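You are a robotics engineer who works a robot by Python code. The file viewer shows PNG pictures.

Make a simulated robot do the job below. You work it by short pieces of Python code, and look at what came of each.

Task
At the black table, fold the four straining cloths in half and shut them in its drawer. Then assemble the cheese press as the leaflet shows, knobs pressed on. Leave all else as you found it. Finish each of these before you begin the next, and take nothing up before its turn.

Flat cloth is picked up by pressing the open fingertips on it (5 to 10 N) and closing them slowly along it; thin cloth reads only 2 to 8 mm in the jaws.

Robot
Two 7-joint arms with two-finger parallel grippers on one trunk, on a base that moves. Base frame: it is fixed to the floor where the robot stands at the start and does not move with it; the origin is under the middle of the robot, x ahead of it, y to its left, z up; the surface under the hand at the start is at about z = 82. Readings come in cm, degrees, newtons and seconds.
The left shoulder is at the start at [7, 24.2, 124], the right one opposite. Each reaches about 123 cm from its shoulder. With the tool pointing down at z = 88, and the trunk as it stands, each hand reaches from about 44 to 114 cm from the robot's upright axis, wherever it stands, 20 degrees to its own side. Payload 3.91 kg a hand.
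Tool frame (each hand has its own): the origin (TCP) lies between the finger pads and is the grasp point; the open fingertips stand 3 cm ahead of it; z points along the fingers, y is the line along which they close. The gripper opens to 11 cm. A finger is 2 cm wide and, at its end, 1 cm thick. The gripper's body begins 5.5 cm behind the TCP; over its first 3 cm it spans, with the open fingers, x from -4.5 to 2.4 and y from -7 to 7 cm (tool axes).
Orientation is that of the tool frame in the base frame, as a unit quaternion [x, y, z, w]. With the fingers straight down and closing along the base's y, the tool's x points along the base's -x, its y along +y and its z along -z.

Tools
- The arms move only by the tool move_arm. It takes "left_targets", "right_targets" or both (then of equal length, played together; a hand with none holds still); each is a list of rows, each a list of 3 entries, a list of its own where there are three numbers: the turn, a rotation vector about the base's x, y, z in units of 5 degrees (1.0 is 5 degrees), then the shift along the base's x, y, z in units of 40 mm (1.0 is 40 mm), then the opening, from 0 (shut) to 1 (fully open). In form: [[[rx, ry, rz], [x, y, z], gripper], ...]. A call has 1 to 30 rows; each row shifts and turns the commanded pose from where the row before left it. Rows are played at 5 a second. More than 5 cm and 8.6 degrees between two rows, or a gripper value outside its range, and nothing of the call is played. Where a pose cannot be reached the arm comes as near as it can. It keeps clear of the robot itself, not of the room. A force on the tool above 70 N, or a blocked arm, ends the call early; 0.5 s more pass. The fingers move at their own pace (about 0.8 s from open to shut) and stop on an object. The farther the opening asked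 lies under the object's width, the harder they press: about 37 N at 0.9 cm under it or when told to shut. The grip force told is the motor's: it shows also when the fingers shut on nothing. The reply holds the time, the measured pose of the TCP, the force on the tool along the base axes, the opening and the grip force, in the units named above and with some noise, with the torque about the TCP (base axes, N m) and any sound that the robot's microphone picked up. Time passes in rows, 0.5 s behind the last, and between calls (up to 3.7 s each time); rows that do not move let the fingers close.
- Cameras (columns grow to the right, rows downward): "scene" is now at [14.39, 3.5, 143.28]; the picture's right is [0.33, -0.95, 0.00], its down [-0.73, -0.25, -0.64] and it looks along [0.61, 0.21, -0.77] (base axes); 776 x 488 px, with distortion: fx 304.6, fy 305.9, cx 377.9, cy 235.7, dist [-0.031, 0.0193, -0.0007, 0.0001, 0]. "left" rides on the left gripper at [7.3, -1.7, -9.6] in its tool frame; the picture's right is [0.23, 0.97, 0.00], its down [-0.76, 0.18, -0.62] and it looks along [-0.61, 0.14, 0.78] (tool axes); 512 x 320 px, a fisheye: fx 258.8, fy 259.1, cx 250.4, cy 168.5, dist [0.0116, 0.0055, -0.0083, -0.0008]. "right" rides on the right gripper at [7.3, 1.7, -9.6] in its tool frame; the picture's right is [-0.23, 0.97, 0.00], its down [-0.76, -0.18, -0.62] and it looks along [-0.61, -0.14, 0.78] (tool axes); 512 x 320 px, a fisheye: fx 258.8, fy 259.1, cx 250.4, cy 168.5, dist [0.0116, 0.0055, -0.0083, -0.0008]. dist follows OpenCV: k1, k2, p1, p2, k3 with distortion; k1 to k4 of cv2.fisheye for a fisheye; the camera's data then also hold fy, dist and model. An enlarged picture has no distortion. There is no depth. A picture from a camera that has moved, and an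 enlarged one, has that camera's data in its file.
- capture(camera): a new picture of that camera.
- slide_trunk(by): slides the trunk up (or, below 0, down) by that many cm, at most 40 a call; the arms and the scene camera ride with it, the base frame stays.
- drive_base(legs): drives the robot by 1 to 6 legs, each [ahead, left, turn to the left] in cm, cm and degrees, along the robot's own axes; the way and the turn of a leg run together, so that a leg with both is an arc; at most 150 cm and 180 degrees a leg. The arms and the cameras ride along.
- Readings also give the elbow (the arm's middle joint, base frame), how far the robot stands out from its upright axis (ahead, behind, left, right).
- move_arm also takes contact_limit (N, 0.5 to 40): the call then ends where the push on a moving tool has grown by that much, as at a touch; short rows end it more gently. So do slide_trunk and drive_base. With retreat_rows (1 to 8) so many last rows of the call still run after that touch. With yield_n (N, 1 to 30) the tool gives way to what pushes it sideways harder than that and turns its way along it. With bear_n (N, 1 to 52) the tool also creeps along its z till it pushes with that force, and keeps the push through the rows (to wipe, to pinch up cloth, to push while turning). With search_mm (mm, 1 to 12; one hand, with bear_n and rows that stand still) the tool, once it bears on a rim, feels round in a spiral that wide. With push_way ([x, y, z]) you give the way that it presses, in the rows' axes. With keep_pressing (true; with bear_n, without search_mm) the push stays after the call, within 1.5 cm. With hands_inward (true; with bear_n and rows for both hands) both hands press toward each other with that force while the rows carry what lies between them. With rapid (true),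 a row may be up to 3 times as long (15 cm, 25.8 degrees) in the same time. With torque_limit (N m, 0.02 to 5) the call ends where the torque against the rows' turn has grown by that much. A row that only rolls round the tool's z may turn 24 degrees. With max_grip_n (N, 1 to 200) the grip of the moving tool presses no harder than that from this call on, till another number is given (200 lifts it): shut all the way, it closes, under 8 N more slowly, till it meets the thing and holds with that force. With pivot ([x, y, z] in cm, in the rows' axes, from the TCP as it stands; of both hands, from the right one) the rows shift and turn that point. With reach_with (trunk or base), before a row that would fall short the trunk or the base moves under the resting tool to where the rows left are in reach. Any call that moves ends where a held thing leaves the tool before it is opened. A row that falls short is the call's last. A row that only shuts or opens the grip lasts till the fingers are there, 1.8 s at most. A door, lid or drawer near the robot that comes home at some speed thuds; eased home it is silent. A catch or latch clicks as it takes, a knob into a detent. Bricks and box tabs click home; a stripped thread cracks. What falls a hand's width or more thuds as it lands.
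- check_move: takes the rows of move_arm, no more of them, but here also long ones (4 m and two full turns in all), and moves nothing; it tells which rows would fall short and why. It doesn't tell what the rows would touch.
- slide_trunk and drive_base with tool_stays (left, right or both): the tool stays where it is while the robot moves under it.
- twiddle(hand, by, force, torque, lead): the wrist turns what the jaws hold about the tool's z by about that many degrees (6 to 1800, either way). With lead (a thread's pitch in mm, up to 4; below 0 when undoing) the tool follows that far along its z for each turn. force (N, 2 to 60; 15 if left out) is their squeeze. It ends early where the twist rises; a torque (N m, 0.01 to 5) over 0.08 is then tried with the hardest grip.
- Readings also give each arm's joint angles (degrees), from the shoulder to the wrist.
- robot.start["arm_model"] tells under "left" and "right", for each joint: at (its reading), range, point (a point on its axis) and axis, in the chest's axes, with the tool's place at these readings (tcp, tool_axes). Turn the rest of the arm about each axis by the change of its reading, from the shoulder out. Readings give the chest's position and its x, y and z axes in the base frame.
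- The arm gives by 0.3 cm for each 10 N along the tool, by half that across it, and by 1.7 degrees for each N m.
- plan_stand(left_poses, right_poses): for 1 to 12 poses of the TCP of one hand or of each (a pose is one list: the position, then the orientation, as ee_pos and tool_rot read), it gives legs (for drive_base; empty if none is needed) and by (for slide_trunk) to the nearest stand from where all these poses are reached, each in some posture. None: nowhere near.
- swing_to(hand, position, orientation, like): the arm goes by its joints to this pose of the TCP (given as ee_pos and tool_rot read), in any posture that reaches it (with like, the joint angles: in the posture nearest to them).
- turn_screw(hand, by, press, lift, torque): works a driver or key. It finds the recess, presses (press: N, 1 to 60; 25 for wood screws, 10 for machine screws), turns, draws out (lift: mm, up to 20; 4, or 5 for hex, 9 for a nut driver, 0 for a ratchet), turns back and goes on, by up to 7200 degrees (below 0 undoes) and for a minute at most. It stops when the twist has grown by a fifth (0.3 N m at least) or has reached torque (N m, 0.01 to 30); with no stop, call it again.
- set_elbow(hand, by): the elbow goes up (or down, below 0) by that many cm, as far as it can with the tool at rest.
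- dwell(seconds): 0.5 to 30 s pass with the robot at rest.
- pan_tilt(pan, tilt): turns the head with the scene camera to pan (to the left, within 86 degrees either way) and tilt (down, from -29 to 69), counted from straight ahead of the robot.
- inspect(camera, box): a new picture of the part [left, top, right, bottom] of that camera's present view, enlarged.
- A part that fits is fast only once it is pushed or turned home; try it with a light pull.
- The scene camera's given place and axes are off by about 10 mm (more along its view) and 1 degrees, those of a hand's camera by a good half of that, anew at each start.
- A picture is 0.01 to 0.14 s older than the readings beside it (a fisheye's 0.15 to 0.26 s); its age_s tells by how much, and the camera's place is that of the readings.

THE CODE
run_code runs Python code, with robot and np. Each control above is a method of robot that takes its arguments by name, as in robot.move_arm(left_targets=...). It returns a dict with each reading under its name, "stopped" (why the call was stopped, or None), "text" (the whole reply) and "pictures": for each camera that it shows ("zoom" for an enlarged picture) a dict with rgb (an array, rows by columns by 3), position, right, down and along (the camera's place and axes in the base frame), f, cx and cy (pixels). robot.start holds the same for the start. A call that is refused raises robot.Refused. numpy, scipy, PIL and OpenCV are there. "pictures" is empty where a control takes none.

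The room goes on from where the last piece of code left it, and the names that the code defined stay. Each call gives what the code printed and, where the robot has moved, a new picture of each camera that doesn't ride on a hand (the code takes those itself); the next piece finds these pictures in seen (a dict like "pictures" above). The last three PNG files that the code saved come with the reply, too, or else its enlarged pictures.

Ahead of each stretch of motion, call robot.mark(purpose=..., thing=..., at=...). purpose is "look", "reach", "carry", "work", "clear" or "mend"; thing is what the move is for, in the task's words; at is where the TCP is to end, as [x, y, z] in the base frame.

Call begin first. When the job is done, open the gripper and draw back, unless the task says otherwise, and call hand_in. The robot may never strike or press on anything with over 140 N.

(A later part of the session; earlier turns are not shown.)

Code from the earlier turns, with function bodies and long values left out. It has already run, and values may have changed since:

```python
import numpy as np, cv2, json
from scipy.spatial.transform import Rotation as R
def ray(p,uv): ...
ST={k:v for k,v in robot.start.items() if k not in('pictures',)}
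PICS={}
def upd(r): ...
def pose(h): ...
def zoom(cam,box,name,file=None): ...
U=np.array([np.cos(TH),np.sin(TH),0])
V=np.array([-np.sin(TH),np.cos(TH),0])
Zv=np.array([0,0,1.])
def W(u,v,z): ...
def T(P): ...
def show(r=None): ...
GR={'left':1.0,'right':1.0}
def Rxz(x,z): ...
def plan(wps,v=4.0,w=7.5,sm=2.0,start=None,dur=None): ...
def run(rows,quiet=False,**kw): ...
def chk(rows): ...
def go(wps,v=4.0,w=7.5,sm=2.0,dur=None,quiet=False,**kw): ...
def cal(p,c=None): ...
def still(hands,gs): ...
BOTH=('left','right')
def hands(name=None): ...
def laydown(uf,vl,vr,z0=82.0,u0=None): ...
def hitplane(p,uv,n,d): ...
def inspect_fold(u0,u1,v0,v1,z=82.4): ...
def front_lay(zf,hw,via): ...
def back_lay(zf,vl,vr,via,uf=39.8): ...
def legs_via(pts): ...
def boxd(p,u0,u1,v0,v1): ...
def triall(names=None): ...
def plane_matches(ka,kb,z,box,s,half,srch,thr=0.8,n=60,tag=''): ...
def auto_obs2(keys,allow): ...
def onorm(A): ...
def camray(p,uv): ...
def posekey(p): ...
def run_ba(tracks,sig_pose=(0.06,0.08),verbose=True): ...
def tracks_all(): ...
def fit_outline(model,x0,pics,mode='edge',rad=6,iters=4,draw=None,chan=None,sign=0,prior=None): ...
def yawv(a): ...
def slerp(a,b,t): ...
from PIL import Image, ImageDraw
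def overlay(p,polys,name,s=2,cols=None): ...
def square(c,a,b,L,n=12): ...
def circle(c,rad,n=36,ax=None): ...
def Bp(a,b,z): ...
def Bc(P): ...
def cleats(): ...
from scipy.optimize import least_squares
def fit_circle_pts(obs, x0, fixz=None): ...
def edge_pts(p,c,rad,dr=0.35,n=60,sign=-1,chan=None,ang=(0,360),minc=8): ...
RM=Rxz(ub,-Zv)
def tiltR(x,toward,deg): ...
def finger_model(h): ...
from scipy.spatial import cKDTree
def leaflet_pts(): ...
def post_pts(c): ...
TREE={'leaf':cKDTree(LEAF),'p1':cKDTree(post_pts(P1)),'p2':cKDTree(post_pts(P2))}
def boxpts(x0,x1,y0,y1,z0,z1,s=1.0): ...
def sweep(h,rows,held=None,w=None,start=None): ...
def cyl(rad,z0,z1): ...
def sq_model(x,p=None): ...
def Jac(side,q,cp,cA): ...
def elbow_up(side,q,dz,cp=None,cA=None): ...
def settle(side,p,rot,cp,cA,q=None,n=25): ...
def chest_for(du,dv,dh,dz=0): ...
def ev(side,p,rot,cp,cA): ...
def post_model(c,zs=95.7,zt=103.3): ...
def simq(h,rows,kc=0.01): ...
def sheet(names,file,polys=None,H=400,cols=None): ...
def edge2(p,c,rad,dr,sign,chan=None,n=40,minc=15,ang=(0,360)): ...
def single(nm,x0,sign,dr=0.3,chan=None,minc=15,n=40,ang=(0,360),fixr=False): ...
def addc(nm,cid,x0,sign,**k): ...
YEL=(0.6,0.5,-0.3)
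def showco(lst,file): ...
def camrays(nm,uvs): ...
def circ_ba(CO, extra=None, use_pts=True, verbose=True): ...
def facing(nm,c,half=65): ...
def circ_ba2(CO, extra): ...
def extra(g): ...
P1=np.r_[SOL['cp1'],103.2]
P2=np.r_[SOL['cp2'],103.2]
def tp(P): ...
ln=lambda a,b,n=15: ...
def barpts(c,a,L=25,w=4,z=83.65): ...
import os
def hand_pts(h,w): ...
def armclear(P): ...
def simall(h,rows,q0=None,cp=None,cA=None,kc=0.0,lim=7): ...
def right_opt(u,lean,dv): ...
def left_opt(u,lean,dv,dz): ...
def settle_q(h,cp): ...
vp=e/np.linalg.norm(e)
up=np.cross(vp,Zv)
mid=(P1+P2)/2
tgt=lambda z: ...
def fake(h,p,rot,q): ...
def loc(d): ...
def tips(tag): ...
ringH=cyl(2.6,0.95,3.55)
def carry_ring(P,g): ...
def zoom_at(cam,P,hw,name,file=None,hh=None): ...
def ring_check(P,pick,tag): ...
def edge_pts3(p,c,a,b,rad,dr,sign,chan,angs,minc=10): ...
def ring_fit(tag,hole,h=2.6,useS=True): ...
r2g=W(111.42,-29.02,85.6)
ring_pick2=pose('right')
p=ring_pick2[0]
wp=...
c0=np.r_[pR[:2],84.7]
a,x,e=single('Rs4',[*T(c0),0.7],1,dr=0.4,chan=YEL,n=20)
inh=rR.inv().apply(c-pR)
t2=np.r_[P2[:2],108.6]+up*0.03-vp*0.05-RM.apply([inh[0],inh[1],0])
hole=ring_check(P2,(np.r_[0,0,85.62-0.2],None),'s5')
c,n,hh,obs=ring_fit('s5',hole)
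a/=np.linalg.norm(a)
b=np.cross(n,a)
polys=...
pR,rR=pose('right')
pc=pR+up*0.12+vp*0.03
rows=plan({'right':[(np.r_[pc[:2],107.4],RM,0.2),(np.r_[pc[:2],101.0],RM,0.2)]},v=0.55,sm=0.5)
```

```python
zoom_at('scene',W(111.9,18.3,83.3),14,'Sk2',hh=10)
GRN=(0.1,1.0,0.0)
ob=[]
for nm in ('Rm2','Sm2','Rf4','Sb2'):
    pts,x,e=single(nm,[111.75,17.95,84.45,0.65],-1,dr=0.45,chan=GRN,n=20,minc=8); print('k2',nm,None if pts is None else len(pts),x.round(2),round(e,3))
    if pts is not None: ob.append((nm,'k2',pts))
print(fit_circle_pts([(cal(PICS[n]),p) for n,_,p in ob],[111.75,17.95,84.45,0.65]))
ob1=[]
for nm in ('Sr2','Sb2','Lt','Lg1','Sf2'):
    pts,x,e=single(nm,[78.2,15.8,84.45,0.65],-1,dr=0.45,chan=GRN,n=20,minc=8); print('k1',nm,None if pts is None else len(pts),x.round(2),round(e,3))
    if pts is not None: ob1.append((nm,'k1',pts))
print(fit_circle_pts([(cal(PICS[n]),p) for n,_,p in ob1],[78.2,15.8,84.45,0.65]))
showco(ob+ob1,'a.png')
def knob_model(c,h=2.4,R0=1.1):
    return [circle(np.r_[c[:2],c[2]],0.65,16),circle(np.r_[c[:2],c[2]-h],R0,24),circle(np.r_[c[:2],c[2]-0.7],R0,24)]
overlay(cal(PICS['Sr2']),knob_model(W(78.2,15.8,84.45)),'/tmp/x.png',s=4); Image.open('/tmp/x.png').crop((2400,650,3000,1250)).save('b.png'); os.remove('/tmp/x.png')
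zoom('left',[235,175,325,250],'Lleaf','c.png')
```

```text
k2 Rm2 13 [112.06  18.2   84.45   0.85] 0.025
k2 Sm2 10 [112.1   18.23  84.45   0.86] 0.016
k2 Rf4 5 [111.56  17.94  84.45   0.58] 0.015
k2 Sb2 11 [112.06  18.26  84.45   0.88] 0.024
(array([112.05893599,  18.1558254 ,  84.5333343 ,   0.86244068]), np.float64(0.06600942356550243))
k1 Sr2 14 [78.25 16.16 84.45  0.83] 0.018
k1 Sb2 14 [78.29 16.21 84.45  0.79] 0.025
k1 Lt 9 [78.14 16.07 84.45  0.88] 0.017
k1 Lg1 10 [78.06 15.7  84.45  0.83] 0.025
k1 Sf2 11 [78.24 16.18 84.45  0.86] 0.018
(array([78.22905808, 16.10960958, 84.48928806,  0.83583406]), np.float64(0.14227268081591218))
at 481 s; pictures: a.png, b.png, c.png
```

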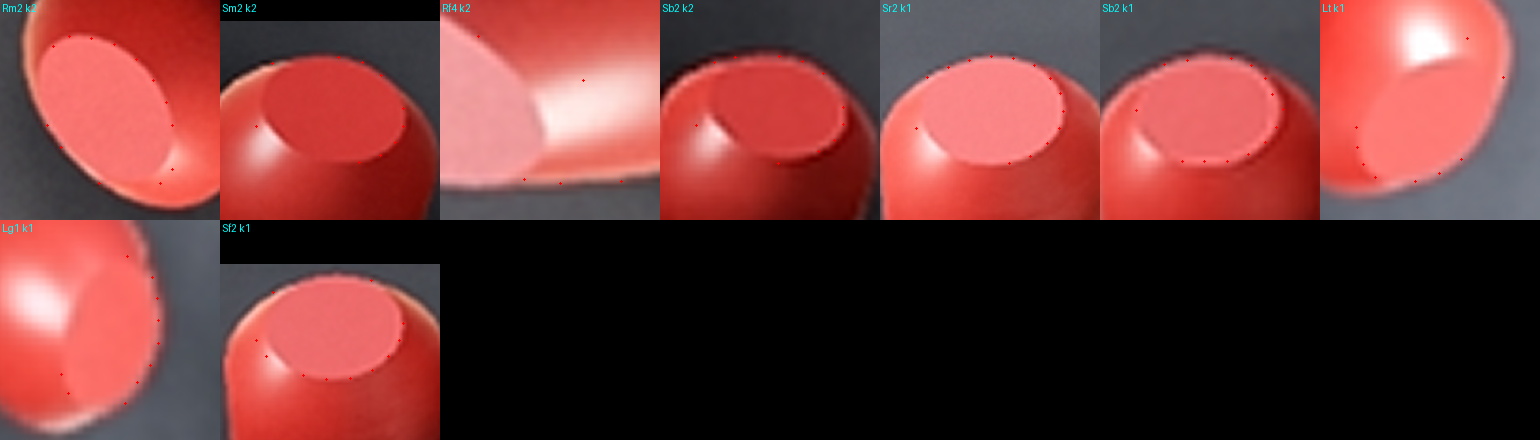

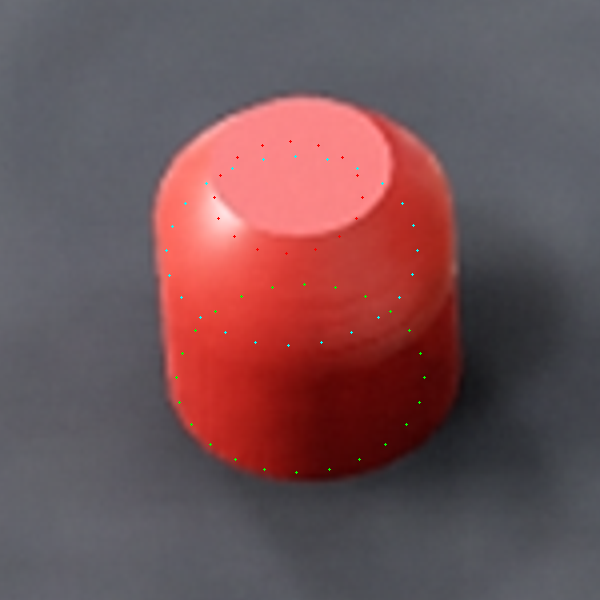

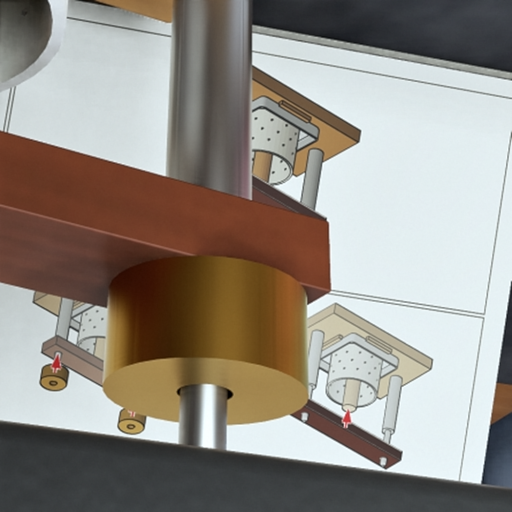

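```python
RL=Rxz(-U,-Zv)
k1g=W(78.25,15.95,85.4); k2g=W(112.0,18.0,85.4)
pR,rR=pose('right'); pL,rL=pose('left')
GR['right']=0.68
wpK={'right':[(pR+np.array([0,0,6.5]),RM,0.68),(W(80,-15,114),RM,0.6),(W(95,-2,116.5),RM,0.5),(W(108,13,112),RM,0.45),(k2g+np.array([0,0,13]),RM,0.45),(k2g+np.array([0,0,4.5]),RM,0.45)],
     'left':[(pL,rL,0.9),(W(50,-3,105.5),slerp(rL,RL,0.2),0.8),(W(57,10,103),slerp(rL,RL,0.55),0.6),(W(70,16,98.5),slerp(rL,RL,0.9),0.45),(k1g+np.array([-1,0,9]),RL,0.45),(k1g+np.array([0,0,4.5]),RL,0.45)]}
rowsK=plan(wpK,v=3.8)
# the press as it stands now
barP=np.array([np.r_[(mid+vp*a+up*b)[:2],z] for a in np.linspace(-12.5,12.5,26) for b in (-2.2,0,2.2) for z in (96,98)])
ringP=np.vstack([circle(np.r_[P[:2],z],2.6,20) for P in (P1,P2) for z in (98.1,100.7)])
TREE['bar']=cKDTree(np.vstack([barP,ringP]))
for h in BOTH: simall(h,rowsK); sweep(h,rowsK)
print(chk(rowsK)['text'])
```

```text
left 25 elbow [ 43. -18. 122.] {} marg [105.  44.  62.  24.  80.  35. 126.] q [ 62.  21. -85.  71.  67. -77. -39.]
left {}
right 25 elbow [137. -20. 132.] {} marg [ 82.  36.  41.  21.  78.  33. 132.] q [  73.   37. -103.   72.   83.  -63.  -40.]
right {('fing', 'p2'): (2.7, 2), ('fing', 'bar'): (1.2, 1), ('fing', 'leaf'): (3.3, 14)}
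25 rows: every row is in reach
every row is in reach
at 481 s; pictures: scene
```

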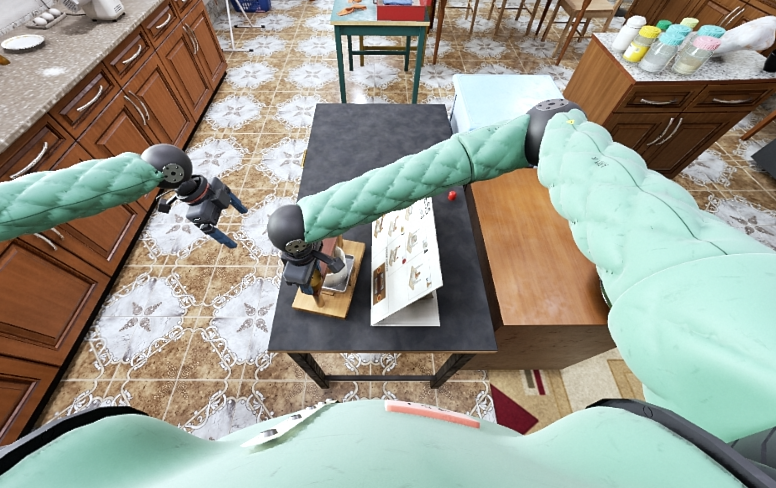

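```python
robot.mark(purpose="clear", thing="second brass ring of the cheese press", at=list(map(float,pR+np.array([0,0,6.5]))))
r=run({'right':[[[0,0,0],[0,0,0],0.68]]},quiet=True)
robot.mark(purpose="reach", thing="knobs of the cheese press", at=list(map(float,k1g)))
rowsK=plan(wpK,v=3.8)
r=run(rowsK,quiet=True)
r=upd(robot.dwell(seconds=0.5)); show(r)
zoom_at('left',k1g-[0,0,2],32,'Lk1'); zoom_at('right',k2g-[0,0,2],32,'Rk2')
overlay(cal(PICS['Lk1']),[circle(np.r_[k1g[:2],84.7],0.8,16),circle(np.r_[k1g[:2],82.05],1.3,24)],'a.png',s=1,cols=['blue','lime'])
overlay(cal(PICS['Rk2']),[circle(np.r_[k2g[:2],84.7],0.8,16),circle(np.r_[k2g[:2],82.05],1.3,24)],'b.png',s=1,cols=['blue','lime'])
zoom('scene',[285,185,375,315],'Sk0','c.png')
```

```text
left T [78.31 15.95 89.95] F(T) [-0.1 -0.2  0.3] w 4.92 gf 0.0 elbowT [ 43. -18. 122.] q [62, 22, -85, 72, 66, -77, -39]
right T [112.08  18.01  89.98] F(T) [-0.3  0.5  0.2] w 4.98 gf 0.1 elbowT [138. -20. 132.] q [73, 37, -102, 73, 82, -64, -39]
  | left_mean force: [-0.07, -0.15, 0.2]
  | right_mean force: [-0.16, 0.66, 0.29]
at 489 s; pictures: scene, a.png, b.png, c.png
```

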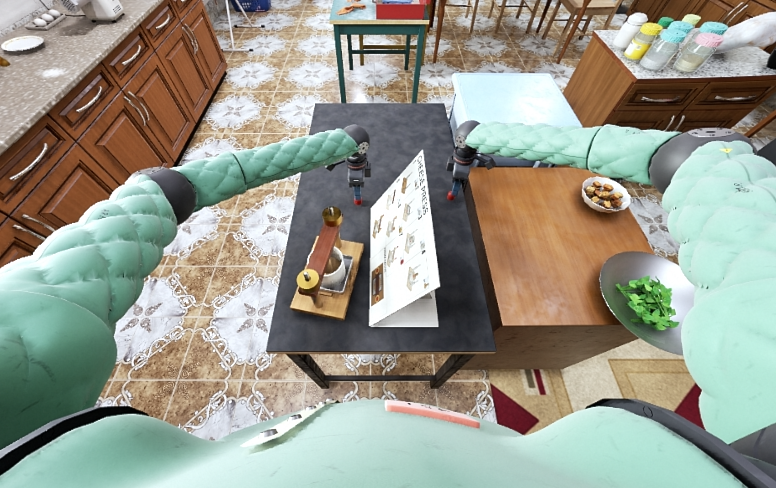

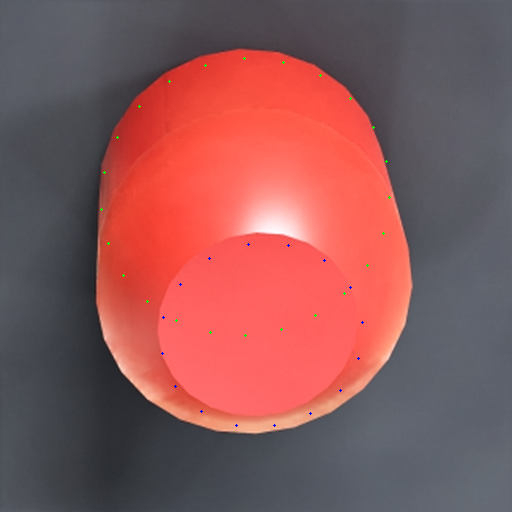

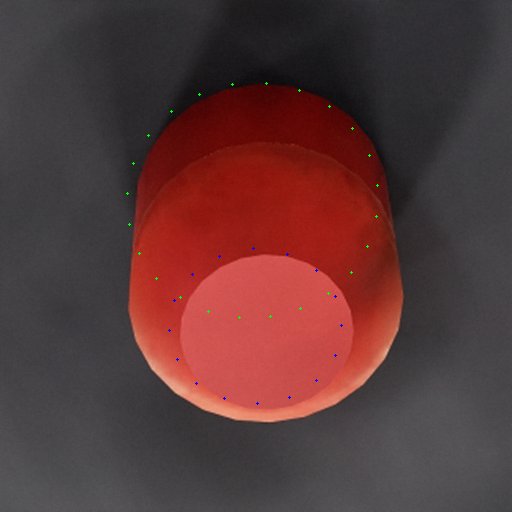

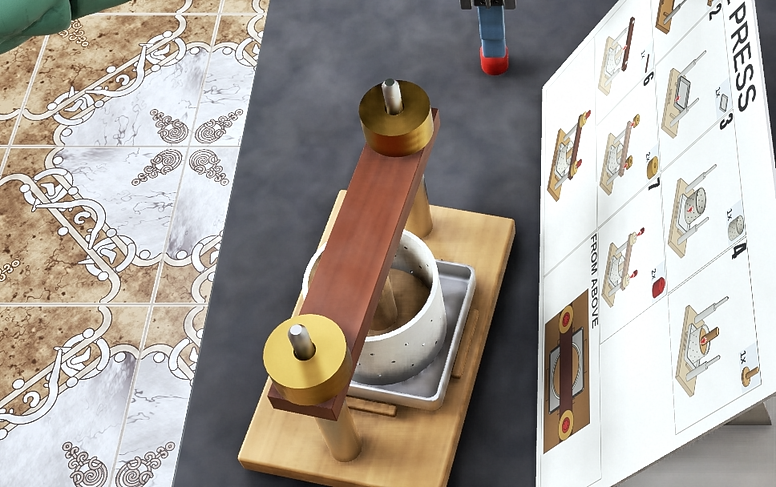

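```python
k1g=W(78.17,15.93,85.35); k2g=W(111.97,17.92,85.35)
r=go({'left':[(k1g,RL,0.4)],'right':[(k2g,RM,0.4)]},v=1.5,sm=1.0,quiet=True); print(ST['left_contact_force'],ST['right_contact_force'])
r=run({'left':[[[0,0,0],[0,0,0],0.0]],'right':[[[0,0,0],[0,0,0],0.0]]},max_grip_n=40); GR['left']=0.0; GR['right']=0.0
k1p=pose('left'); k2p=pose('right')
zoom_at('left',k1g-[0,0,2],50,'Lk2','a.png'); zoom_at('right',k2g-[0,0,2],50,'Rk3','b.png')
```

```text
[-0.2, 0.2, -0.2] [-0.5, 0.5, 0.6]
left T [78.12 15.92 85.33] F(T) [-0.4  0.2 -0.2] w 2.48 gf 37.0 elbowT [ 44. -19. 121.] q [60, 20, -86, 68, 66, -73, -40]
right T [112.    17.92  85.29] F(T) [-0.6  0.4  0.5] w 2.48 gf 37.1 elbowT [136. -20. 130.] q [70, 35, -103, 69, 82, -61, -40]
  | left_mean force: [-0.17, 0.29, -0.11]
  | right_mean force: [-0.34, 0.51, 0.46]
  | left joints allow a turn about the tool's z of: [130.0, -250.0]
  | right joints allow a turn about the tool's z of: [210.0, -130.0]
at 492 s; pictures: scene, a.png, b.png
```

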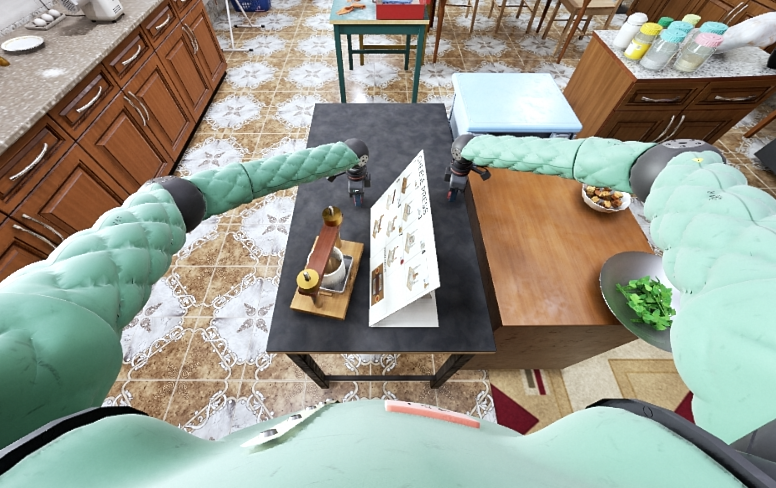

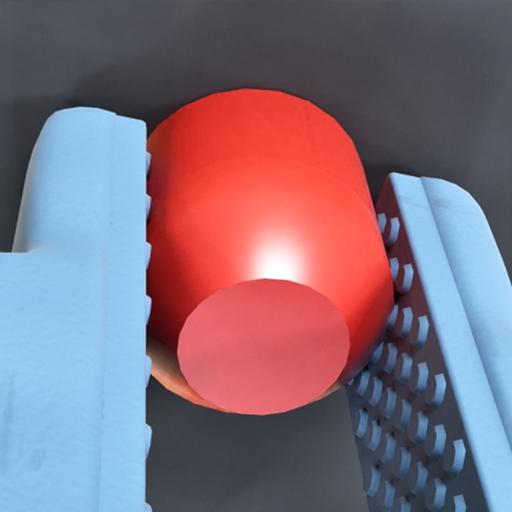

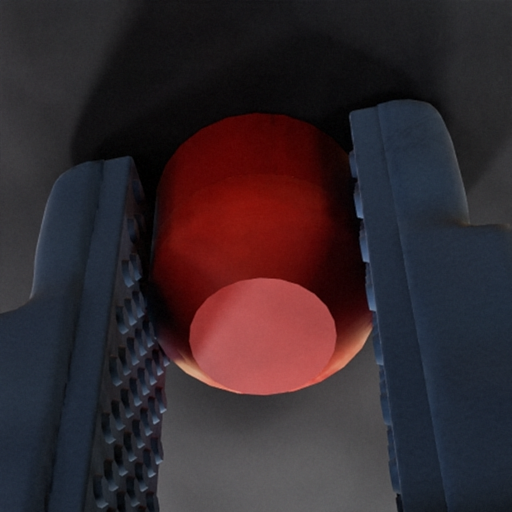

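```python
def knob_fit(nm,h,show=None):
    p=cal(PICS[nm]); pR,rR=R_tcp(nm); ax,ay,az=rR.apply(np.eye(3))
    top=pR+az*0.62; bot=pR+az*3.27
    for it in range(2):
        o_top=edge_pts3(p,top,ax,ay,0.81,0.25 if it==0 else 0.1,0,(0,0.5,0.5),np.r_[0:360:15],minc=6)
        o_bot=edge_pts3(p,bot,ax,ay,1.31,0.3 if it==0 else 0.12,-1,(1,-0.5,-0.5),np.r_[-55:56:10],minc=10)
        def res(x):
            out=[]
            for pts,lv,rad in ((o_top,0,x[3]),(o_bot,1,1.3)):
                cc=pR+ax*x[0]+ay*x[1]+az*(x[2]+lv*x[4]); o=np.array(p['position'])
                for uv in pts:
                    d=np.ravel(ray(p,uv)); X=o+d*((cc-o)@az)/(d@az); out.append(np.linalg.norm(X-cc)-rad)
            return np.r_[out,(x[2]+x[4]-KB[h])*0.5]
        s=least_squares(res,[0,0,0.62,0.81,2.65],loss='cauchy',f_scale=0.01); x=s.x
        top=pR+ax*x[0]+ay*x[1]+az*x[2]; bot=top+az*x[4]
    print(nm,len(o_top),len(o_bot),'x,y,ztop,Rtop,h',x.round(2),np.median(np.abs(s.fun)).round(3))
    if show: overlay(p,[circle(top,x[3],24,(ax,ay)),circle(bot,1.3,32,(ax,ay))],show,s=1,cols=['blue','lime'])
    return x
def R_tcp(nm): return np.array(PICS[nm]['tcp']),R.from_quat(PICS[nm]['quat'])
KB={'left':k1p[0][2]-82.05,'right':k2p[0][2]-82.05}
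kL=knob_fit('Lk2','left','a.png'); kR=knob_fit('Rk3','right','b.png')
tL=np.r_[P1[:2],109.8]-RL.apply([kL[0],kL[1],0])
pL,rL=pose('left'); pR,rR=pose('right')
wp={'left':[(pL+np.array([0,0,8]),RL,0),(W(77,14,105),RL,0),(W(74.3,3,111.5),RL,0),(tL,RL,0)],
    'right':[(pR+np.array([0,0,10]),RM,0),(W(110,13,109),RM,0),(W(103,1,117),RM,0),(W(93,-13,118),RM,0)]}
rows=plan(wp,v=3.6); knobH=cyl(1.3,0.6,3.3)
for h in BOTH: simall(h,rows); sweep(h,rows,held=knobH,w=2.6)
print(chk(rows)['text'])
```

```text
Lk2 24 12 x,y,ztop,Rtop,h [-0.04  0.    0.63  0.79  2.65] 0.002
Rk3 24 12 x,y,ztop,Rtop,h [0.01 0.04 0.47 0.8  2.77] 0.005
left 19 elbow [ 27. -24. 130.] {} marg [100.  44.  61.  29.  91.  24. 132.] q [ 67.  42. -82. 115.  71. -90. -19.]
left {('fing', 'leaf'): (3.9, 0), ('held', 'leaf'): (4.4, 0), ('fing', 'p1'): (3.9, 18), ('held', 'p1'): (3.6, 18)}
right 19 elbow [142. -20. 144.] {} marg [ 81.  58.  44.  16.  79.  33. 132.] q [  89.   43. -100.  128.   83.  -82.    8.]
right {}
19 rows: every row is in reach
every row is in reach
at 492 s; pictures: scene, a.png, b.png
```

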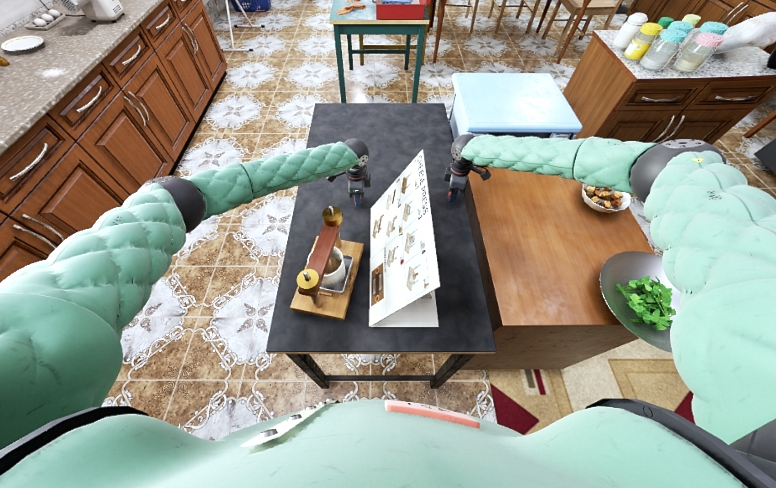

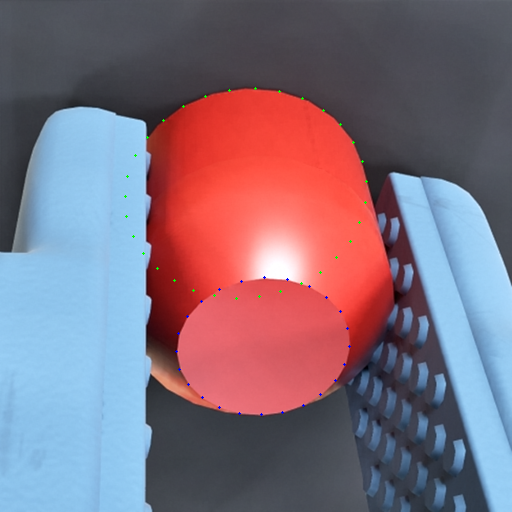

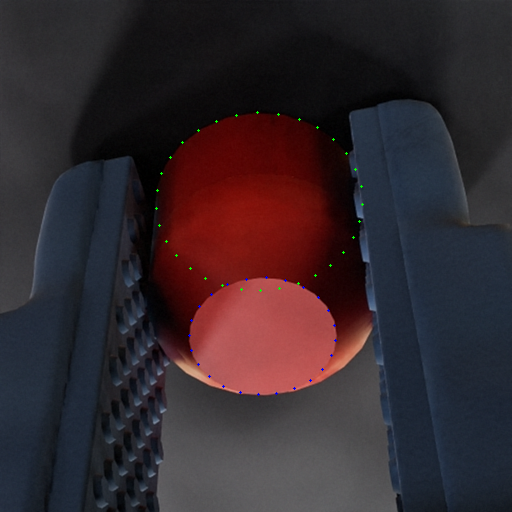

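```python
robot.mark(purpose="carry", thing="knobs of the cheese press", at=list(map(float,np.r_[P1[:2],105.5])))
r=run(rows,quiet=True)
r=upd(robot.dwell(seconds=0.5)); show(r)
zoom_at('left',P1+[0,0,1.5],55,'Lk3'); zoom_at('right',P1+[0,0,2],30,'Rk4'); zoom_at('scene',P1+[0,0,2],20,'Sk4',hh=18)
def kmodel(h,k):
    p,rr=pose(h); ax,ay,az=rr.apply(np.eye(3)); top=p+rr.apply([k[0],k[1],k[2]])
    return [circle(top,0.8,16,(ax,ay)),circle(top+az*k[4],1.3,24,(ax,ay))]
def rodmodel(P): return np.vstack([circle(P,0.36,12),circle(P-[0,0,0.6],0.6,16),circle(np.r_[P[:2],100.68],2.6,40)])
for nm,f in (('Lk3','a.png'),('Rk4','b.png'),('Sk4','c.png')): overlay(cal(PICS[nm]),kmodel('left',kL)+[rodmodel(P1)],f,s=2,cols=['blue','cyan','lime'])
```

```text
left T [ 72.41  -3.99 109.81] F(T) [-0.   0.2 -0.1] w 2.48 gf 36.9 elbowT [ 26. -24. 130.] q [67, 42, -82, 115, 71, -91, -18]
right T [ 92.95 -13.02 118.03] F(T) [-0.5  0.5  0.3] w 2.48 gf 37.3 elbowT [142. -21. 145.] q [89, 43, -100, 128, 82, -83, 8]
  | left_mean force: [0.03, 0.18, -0.11]
  | right_mean force: [-0.21, 0.65, 0.27]
at 497 s; pictures: scene, a.png, b.png, c.png
```

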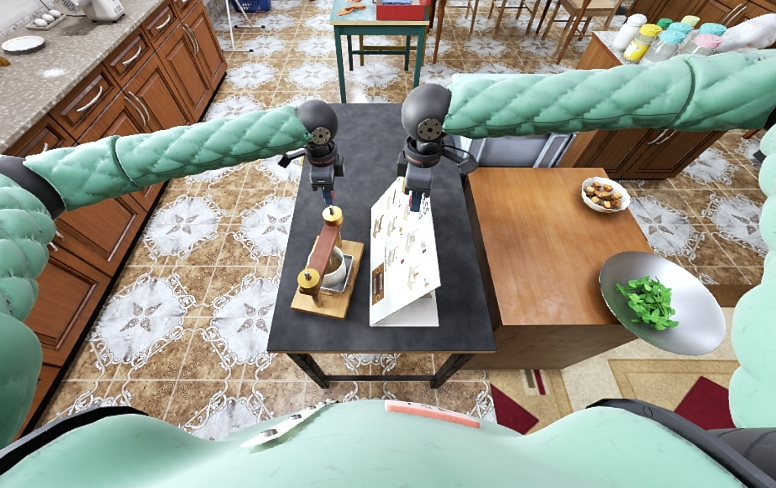

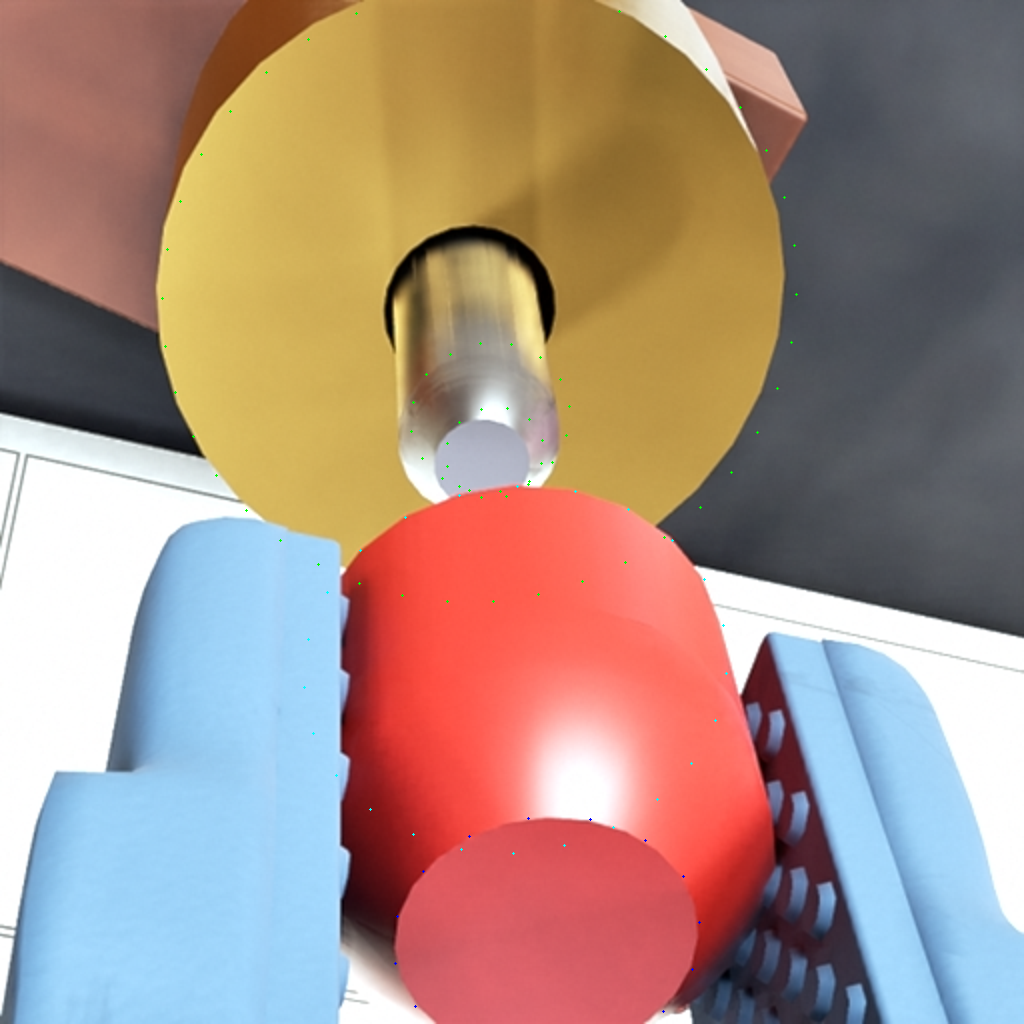

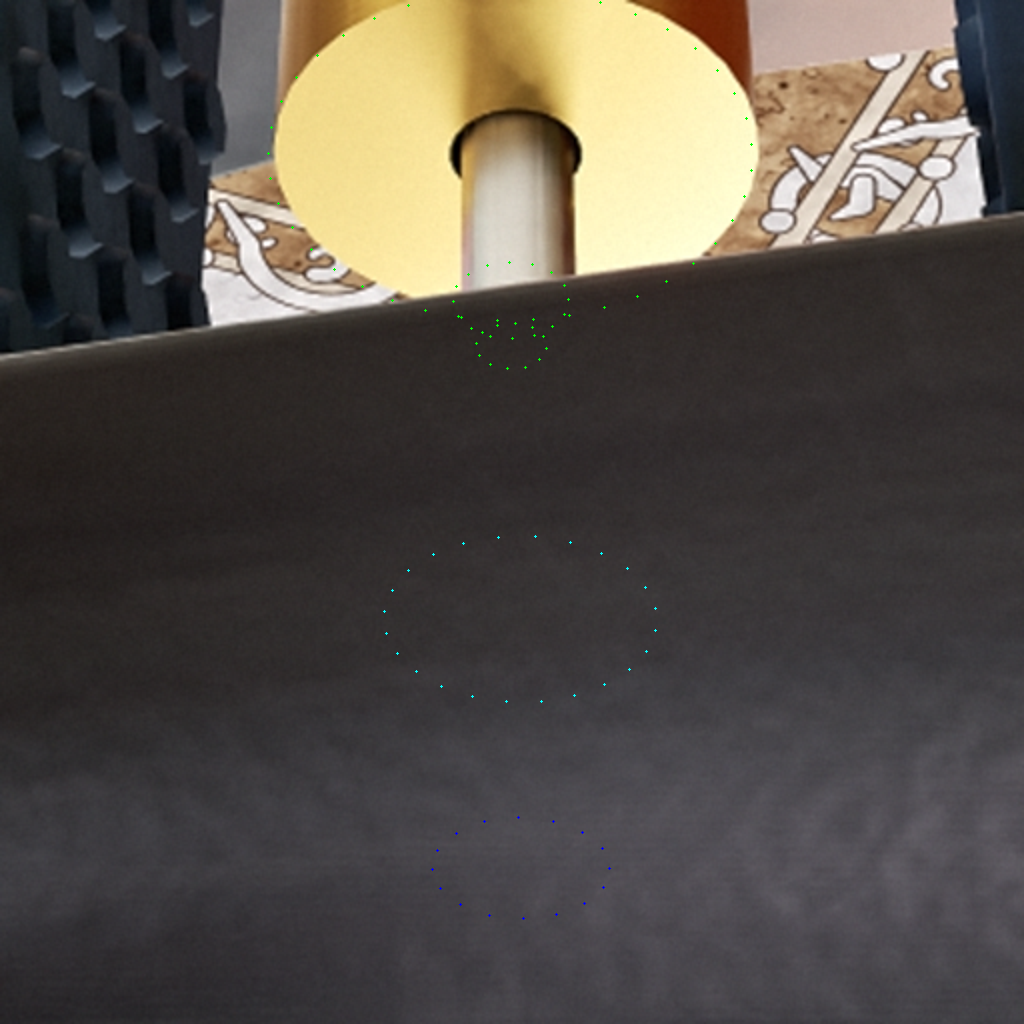

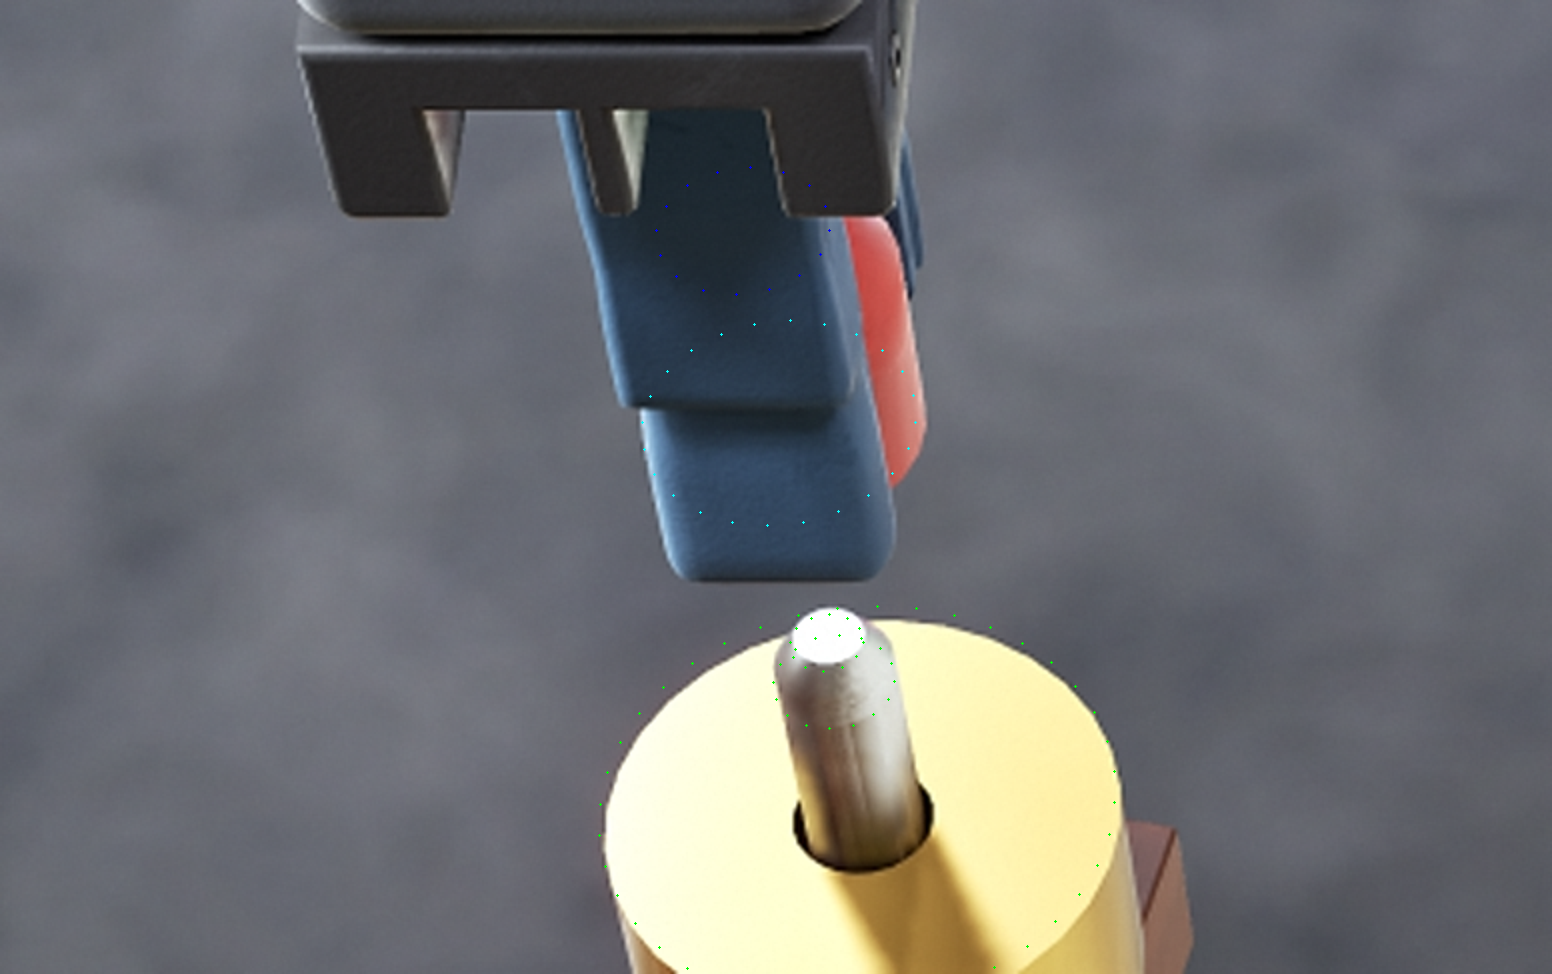

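```python
pL,rL=pose('left'); pc=pL+U*0.06-V*0.03
robot.mark(purpose="work", thing="first knob of the cheese press", at=list(map(float,np.r_[pc[:2],105.0])))
rows=plan({'left':[(np.r_[pc[:2],107.3],RL,0),(np.r_[pc[:2],104.3],RL,0)]},v=0.4,sm=0.5)
print(len(rows['left']))
r=run(rows,contact_limit=8)
print(ST['left_moment'],r.get('heard'))
zoom_at('left',P1+[0,0,0],55,'Lk5','a.png'); zoom_at('right',P1+[0,0,-1],30,'Rk5','b.png'); zoom_at('scene',P1,20,'Sk5','c.png',hh=18)
```

```text
15
STOPPED: stopped in row 14 (left hand): the force on the tool changed by as much as was asked; the commanded pose now lies on the row's line, as far along as the tool got
left T [ 72.43  -4.05 105.53] F(T) [-0.7 -0.7  2.6] w 2.48 gf 37.1 elbowT [ 26. -25. 128.] q [65, 41, -83, 113, 68, -88, -20]
right T [ 92.94 -13.   118.02] F(T) [-0.3  0.5  0.5] w 2.48 gf 37.2 elbowT [142. -21. 145.] q [89, 43, -100, 128, 82, -83, 8]
  | left joints allow a turn about the tool's z of: [150.0, -210.0]
  | stopped in row 14 (left hand): the force on the tool changed by as much as was asked; the commanded pose now lies on the row's line, as far along as the tool got
[-0.05, 0.01, -0.01] None
at 500 s; pictures: scene, a.png, b.png, c.png
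```

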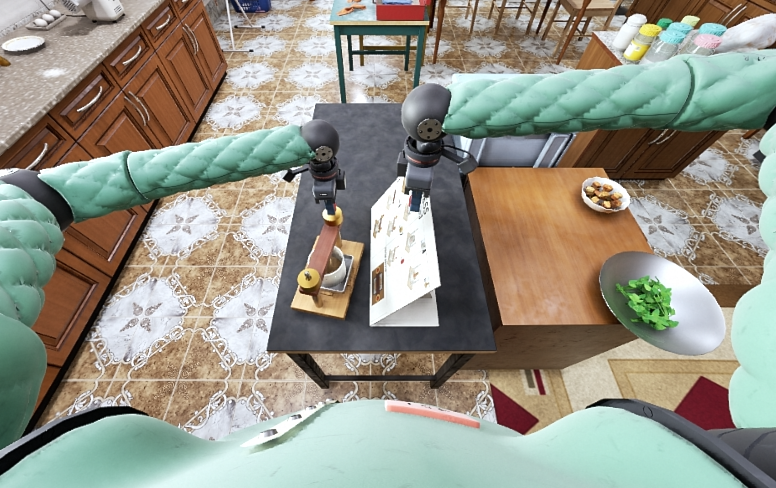

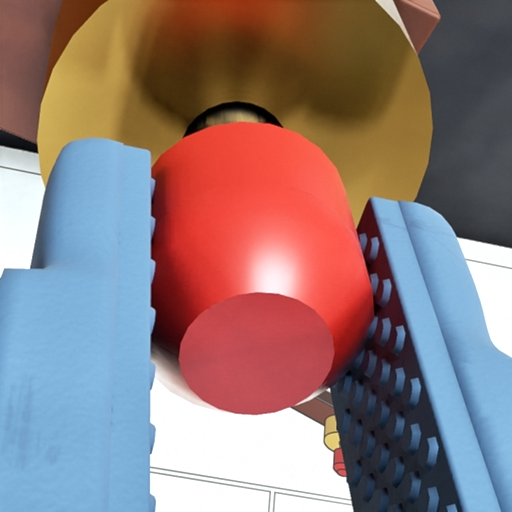

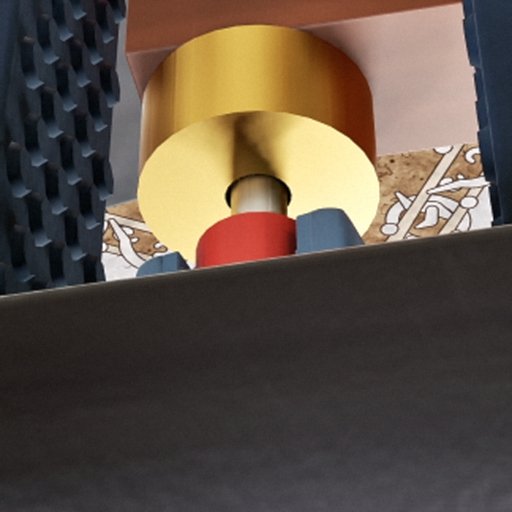

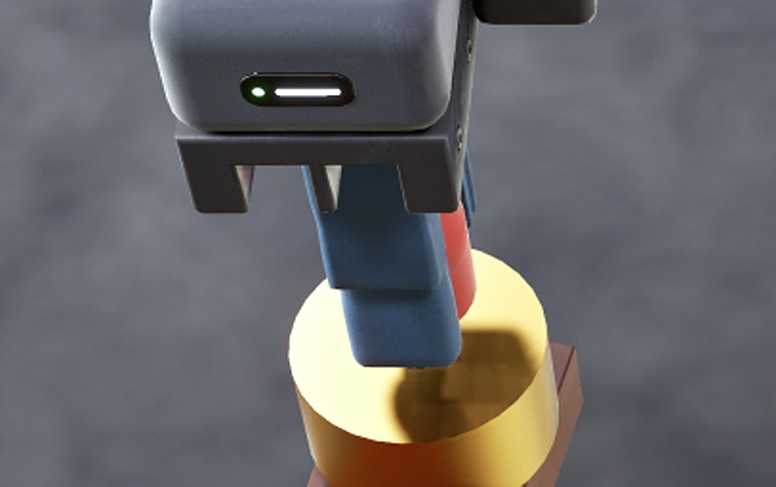

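```python
z0=pose('left')[0][2]
r=run({'left':[[[0,0,0],[0,0,0],0.0]]*7},bear_n=30)
print(r['text'][-700:]); print('sank',z0-pose('left')[0][2])
zoom_at('left',P1+[0,0,0],55,'Lk6','a.png'); zoom_at('right',P1+[0,0,-1],30,'Rk6','b.png')
```

```text
left T [ 72.4   -4.09 105.41] F(T) [-3.8 -5.3 29.7] w 2.48 gf 37.2 elbowT [ 27. -25. 128.] q [64, 41, -83, 113, 68, -88, -20]
right T [ 92.94 -13.07 118.02] F(T) [-0.2  0.3  0.4] w 2.48 gf 36.9 elbowT [142. -21. 145.] q [89, 43, -100, 128, 82, -82, 8]
  | left_mean force: [-4.26, -1.99, 24.38]
  | right_mean force: [-0.2, 0.45, 0.45]
  | left joints allow a turn about the tool's z of: [150.0, -210.0]
  | heard: snap
89]
right_ee_pos: [88.19, -32.11, 118.02]
right_tool_rot: [0.979, -0.204, 0.002, 0.001]
right_contact_force: [-0.1, 0.3, 0.4]
right_mean force: [-0.2, 0.45, 0.45]
right_moment: [-0.03, -0.02, 0.0]
right_grip_width: 2.48
right_finger_force: 36.9
right_joint angles: [88.7, 42.8, -99.6, 127.7, 82.5, -82.5, 7.5]
right_elbow: [134.4, -50.2, 144.6]
left joints allow a turn about the tool's z of: [150.0, -210.0]
trunk travel left (down, up): [-90.7, 3.3]
robot x, y, heading: [67.9, -86.23, 78.4]
stands out: [72.0, 27.0, 65.0, 67.0]
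chest position: [67.6, -85.7, 146.12]
chest axes: [[0.1999, 0.9798, -0.0066], [-0.9798, 0.1999, -0.0001], [0.0013, 0.0065, 1.0]]
head pan, tilt: [-0.1, 55.0]
heard: snap
sank 0.12000000000000455
at 502 s; pictures: scene, a.png, b.png
```

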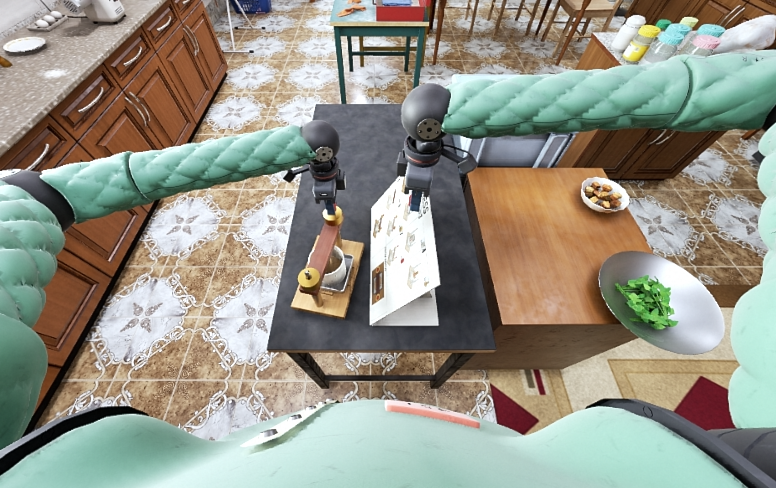

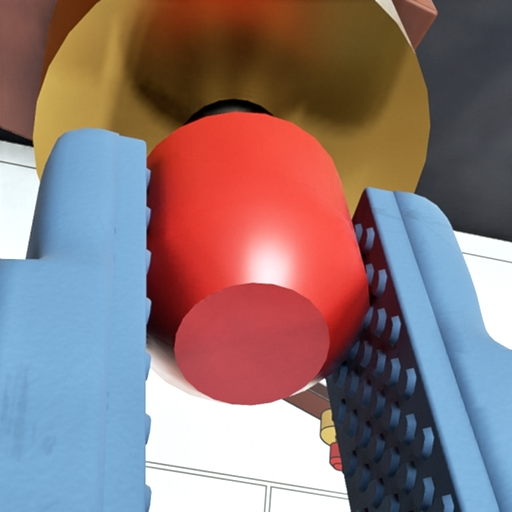

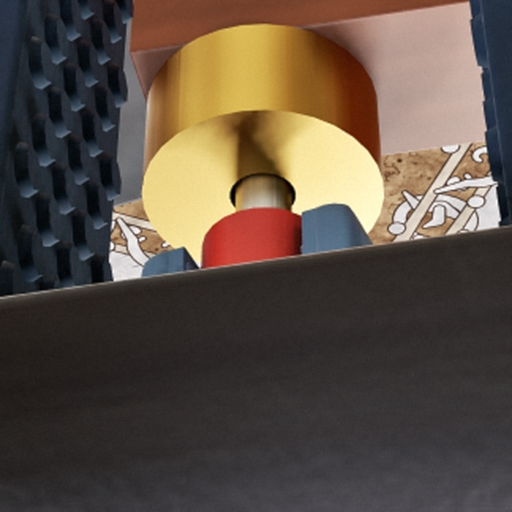

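```python
r=upd(robot.dwell(seconds=0.5)); show(r)
```

```text
left T [ 72.4   -4.09 105.41] F(T) [-4.  -4.7 28.9] w 2.48 gf 36.9 elbowT [ 27. -25. 128.] q [64, 41, -83, 113, 68, -88, -20]
right T [ 92.94 -13.07 118.05] F(T) [-0.3  0.3  0.4] w 2.48 gf 36.8 elbowT [142. -21. 145.] q [89, 43, -100, 128, 83, -83, 8]
  | left_mean force: [-4.92, -3.97, 29.27]
  | right_mean force: [-0.19, 0.42, 0.46]
at 502 s; pictures: scene
```

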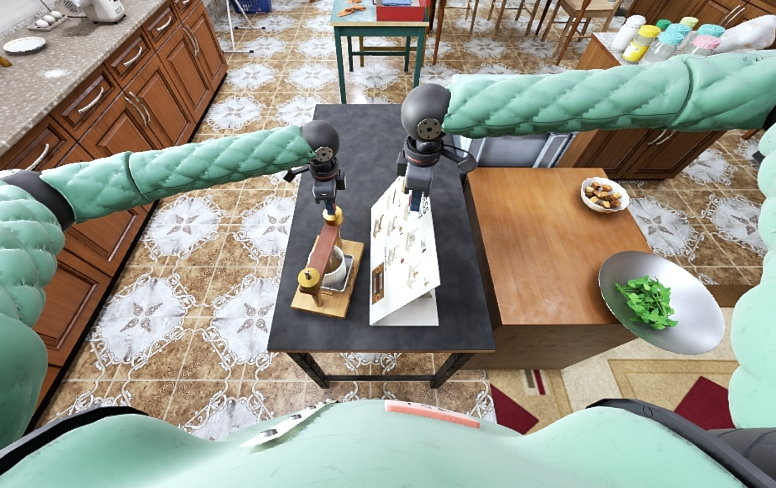

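```python
def light_pull(h,target=-4.0):
    z0=pose(h)[0][2]; first=True
    for i in range(5):
        F=ST[h+'_contact_force'][2]
        if F<target+1.2: break
        dz=0.15 if first else min((F-target)*0.03,1.0)
        first=False
        n=2 if dz>0.4 else 1
        r=run({h:[[[0,0,0],[0,0,dz/4/n],0.0]]*n},quiet=True)
        print('up',round(dz,2),'F',ST[h+'_contact_force'],'z moved',round(pose(h)[0][2]-z0,2),r.get('heard'))
        if pose(h)[0][2]-z0>0.35: break
light_pull('left')
zoom_at('right',P1+[0,0,-1],30,'Rk7','b.png')
```

```text
up 0.15 F [-4.7, -1.8, 26.3] z moved 0.0 None
up 0.91 F [-4.6, -2.4, 4.5] z moved 0.0 None
up 0.26 F [-2.7, -0.1, -1.0] z moved 0.0 None
up 0.09 F [-2.4, 0.6, -4.1] z moved 0.0 None
at 504 s; pictures: scene, b.png
```

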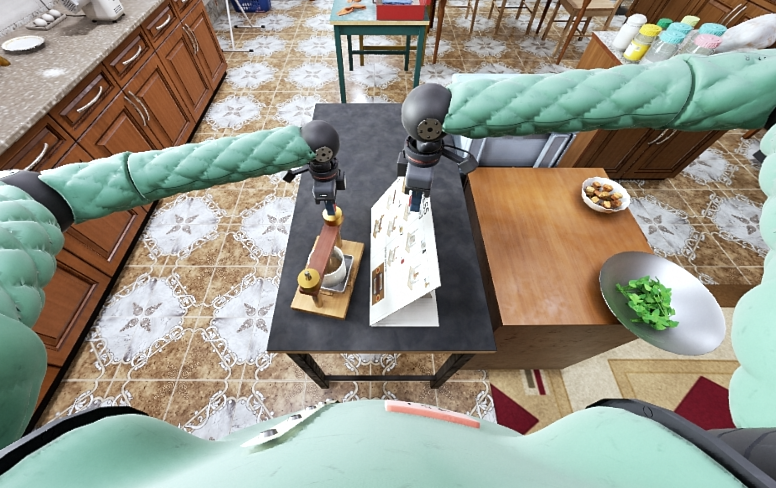

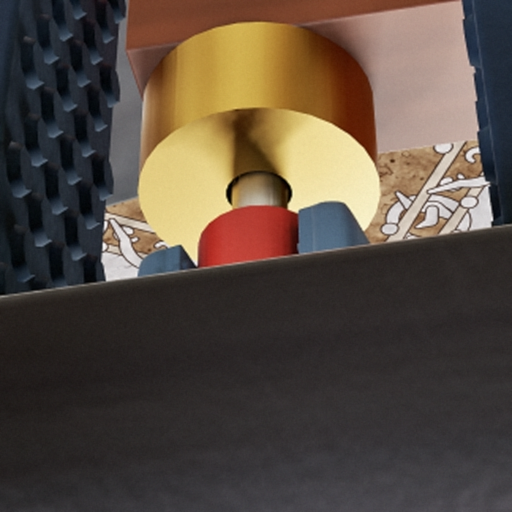

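```python
pL,rL=pose('left'); pR,rR=pose('right')
RLw2=tiltR(-U,U,20)
tR=np.r_[P2[:2],109.8]+up*0.03-vp*0.05-RM.apply([kR[0],kR[1],0])
GR['left']=0.45
wp={'left':[(pL+np.array([0,0,5.5]),RL,0.45),(W(62,-5,113),slerp(RL,RLw2,0.5),0.7),(W(50,-7,113),RLw2,0.9)],
    'right':[(W(88,-16,117.5),RM,0),(W(74,-22,114),RM,0),(tR,RM,0)]}
rows=plan(wp,v=3.2)
for h in BOTH: simall(h,rows); sweep(h,rows,held=knobH if h=='right' else None)
c=chk(rows)['text']; print(c); assert 'every row is in reach' in c
robot.mark(purpose="clear", thing="first knob of the cheese press", at=list(map(float,W(50,-7,113))))
r=run({'left':[[[0,0,0],[0,0,0],0.45]]},quiet=True)
robot.mark(purpose="carry", thing="second knob of the cheese press", at=list(map(float,np.r_[P2[:2],105.5])))
rows=plan(wp,v=3.2)
r=run(rows,quiet=True)
r=upd(robot.dwell(seconds=0.5)); show(r)
P2t=np.r_[P2[:2],103.45]
zoom_at('right',P2t+[0,0,1.5],55,'Rk8'); zoom_at('scene',P2t+[0,0,2],24,'Sk8',hh=20)
for nm,f in (('Rk8','a.png'),('Sk8','b.png')): overlay(cal(PICS[nm]),kmodel('right',kR)+[rodmodel(P2t)],f,s=2,cols=['blue','cyan','lime'])
zoom('scene',[285,185,375,315],'Sk9','c.png')
```

```text
left 13 elbow [ 10. -45. 137.] {} marg [103.  64.  64.  25.  74.  25. 126.] q [ 60.  70. -72. 118.  90. -71. -46.]
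left {('fing', 'p1'): (1.7, 0), ('fing', 'bar'): (2.1, 0)}
right 13 elbow [116. -10. 136.] {} marg [ 81.  35.  45.  15.  82.  31. 140.] q [  81.   12. -102.  121.   74.  -83.   32.]
right {('fing', 'p2'): (3.8, 12), ('held', 'p2'): (3.6, 12)}
13 rows: every row is in reach
every row is in reach
left T [ 49.98  -6.89 113.25] F(T) [-0.7  0.5  1.3] w 9.77 gf 0.0 elbowT [ 10. -45. 136.] q [59, 70, -71, 118, 90, -72, -46]
right T [ 68.31 -23.59 109.86] F(T) [-0.3  0.3  0.2] w 2.48 gf 36.7 elbowT [116. -11. 136.] q [80, 13, -102, 121, 74, -83, 32]
  | left_mean force: [-0.57, 0.64, 1.2]
  | right_mean force: [-0.22, 0.36, 0.32]
at 510 s; pictures: scene, a.png, b.png, c.png
```

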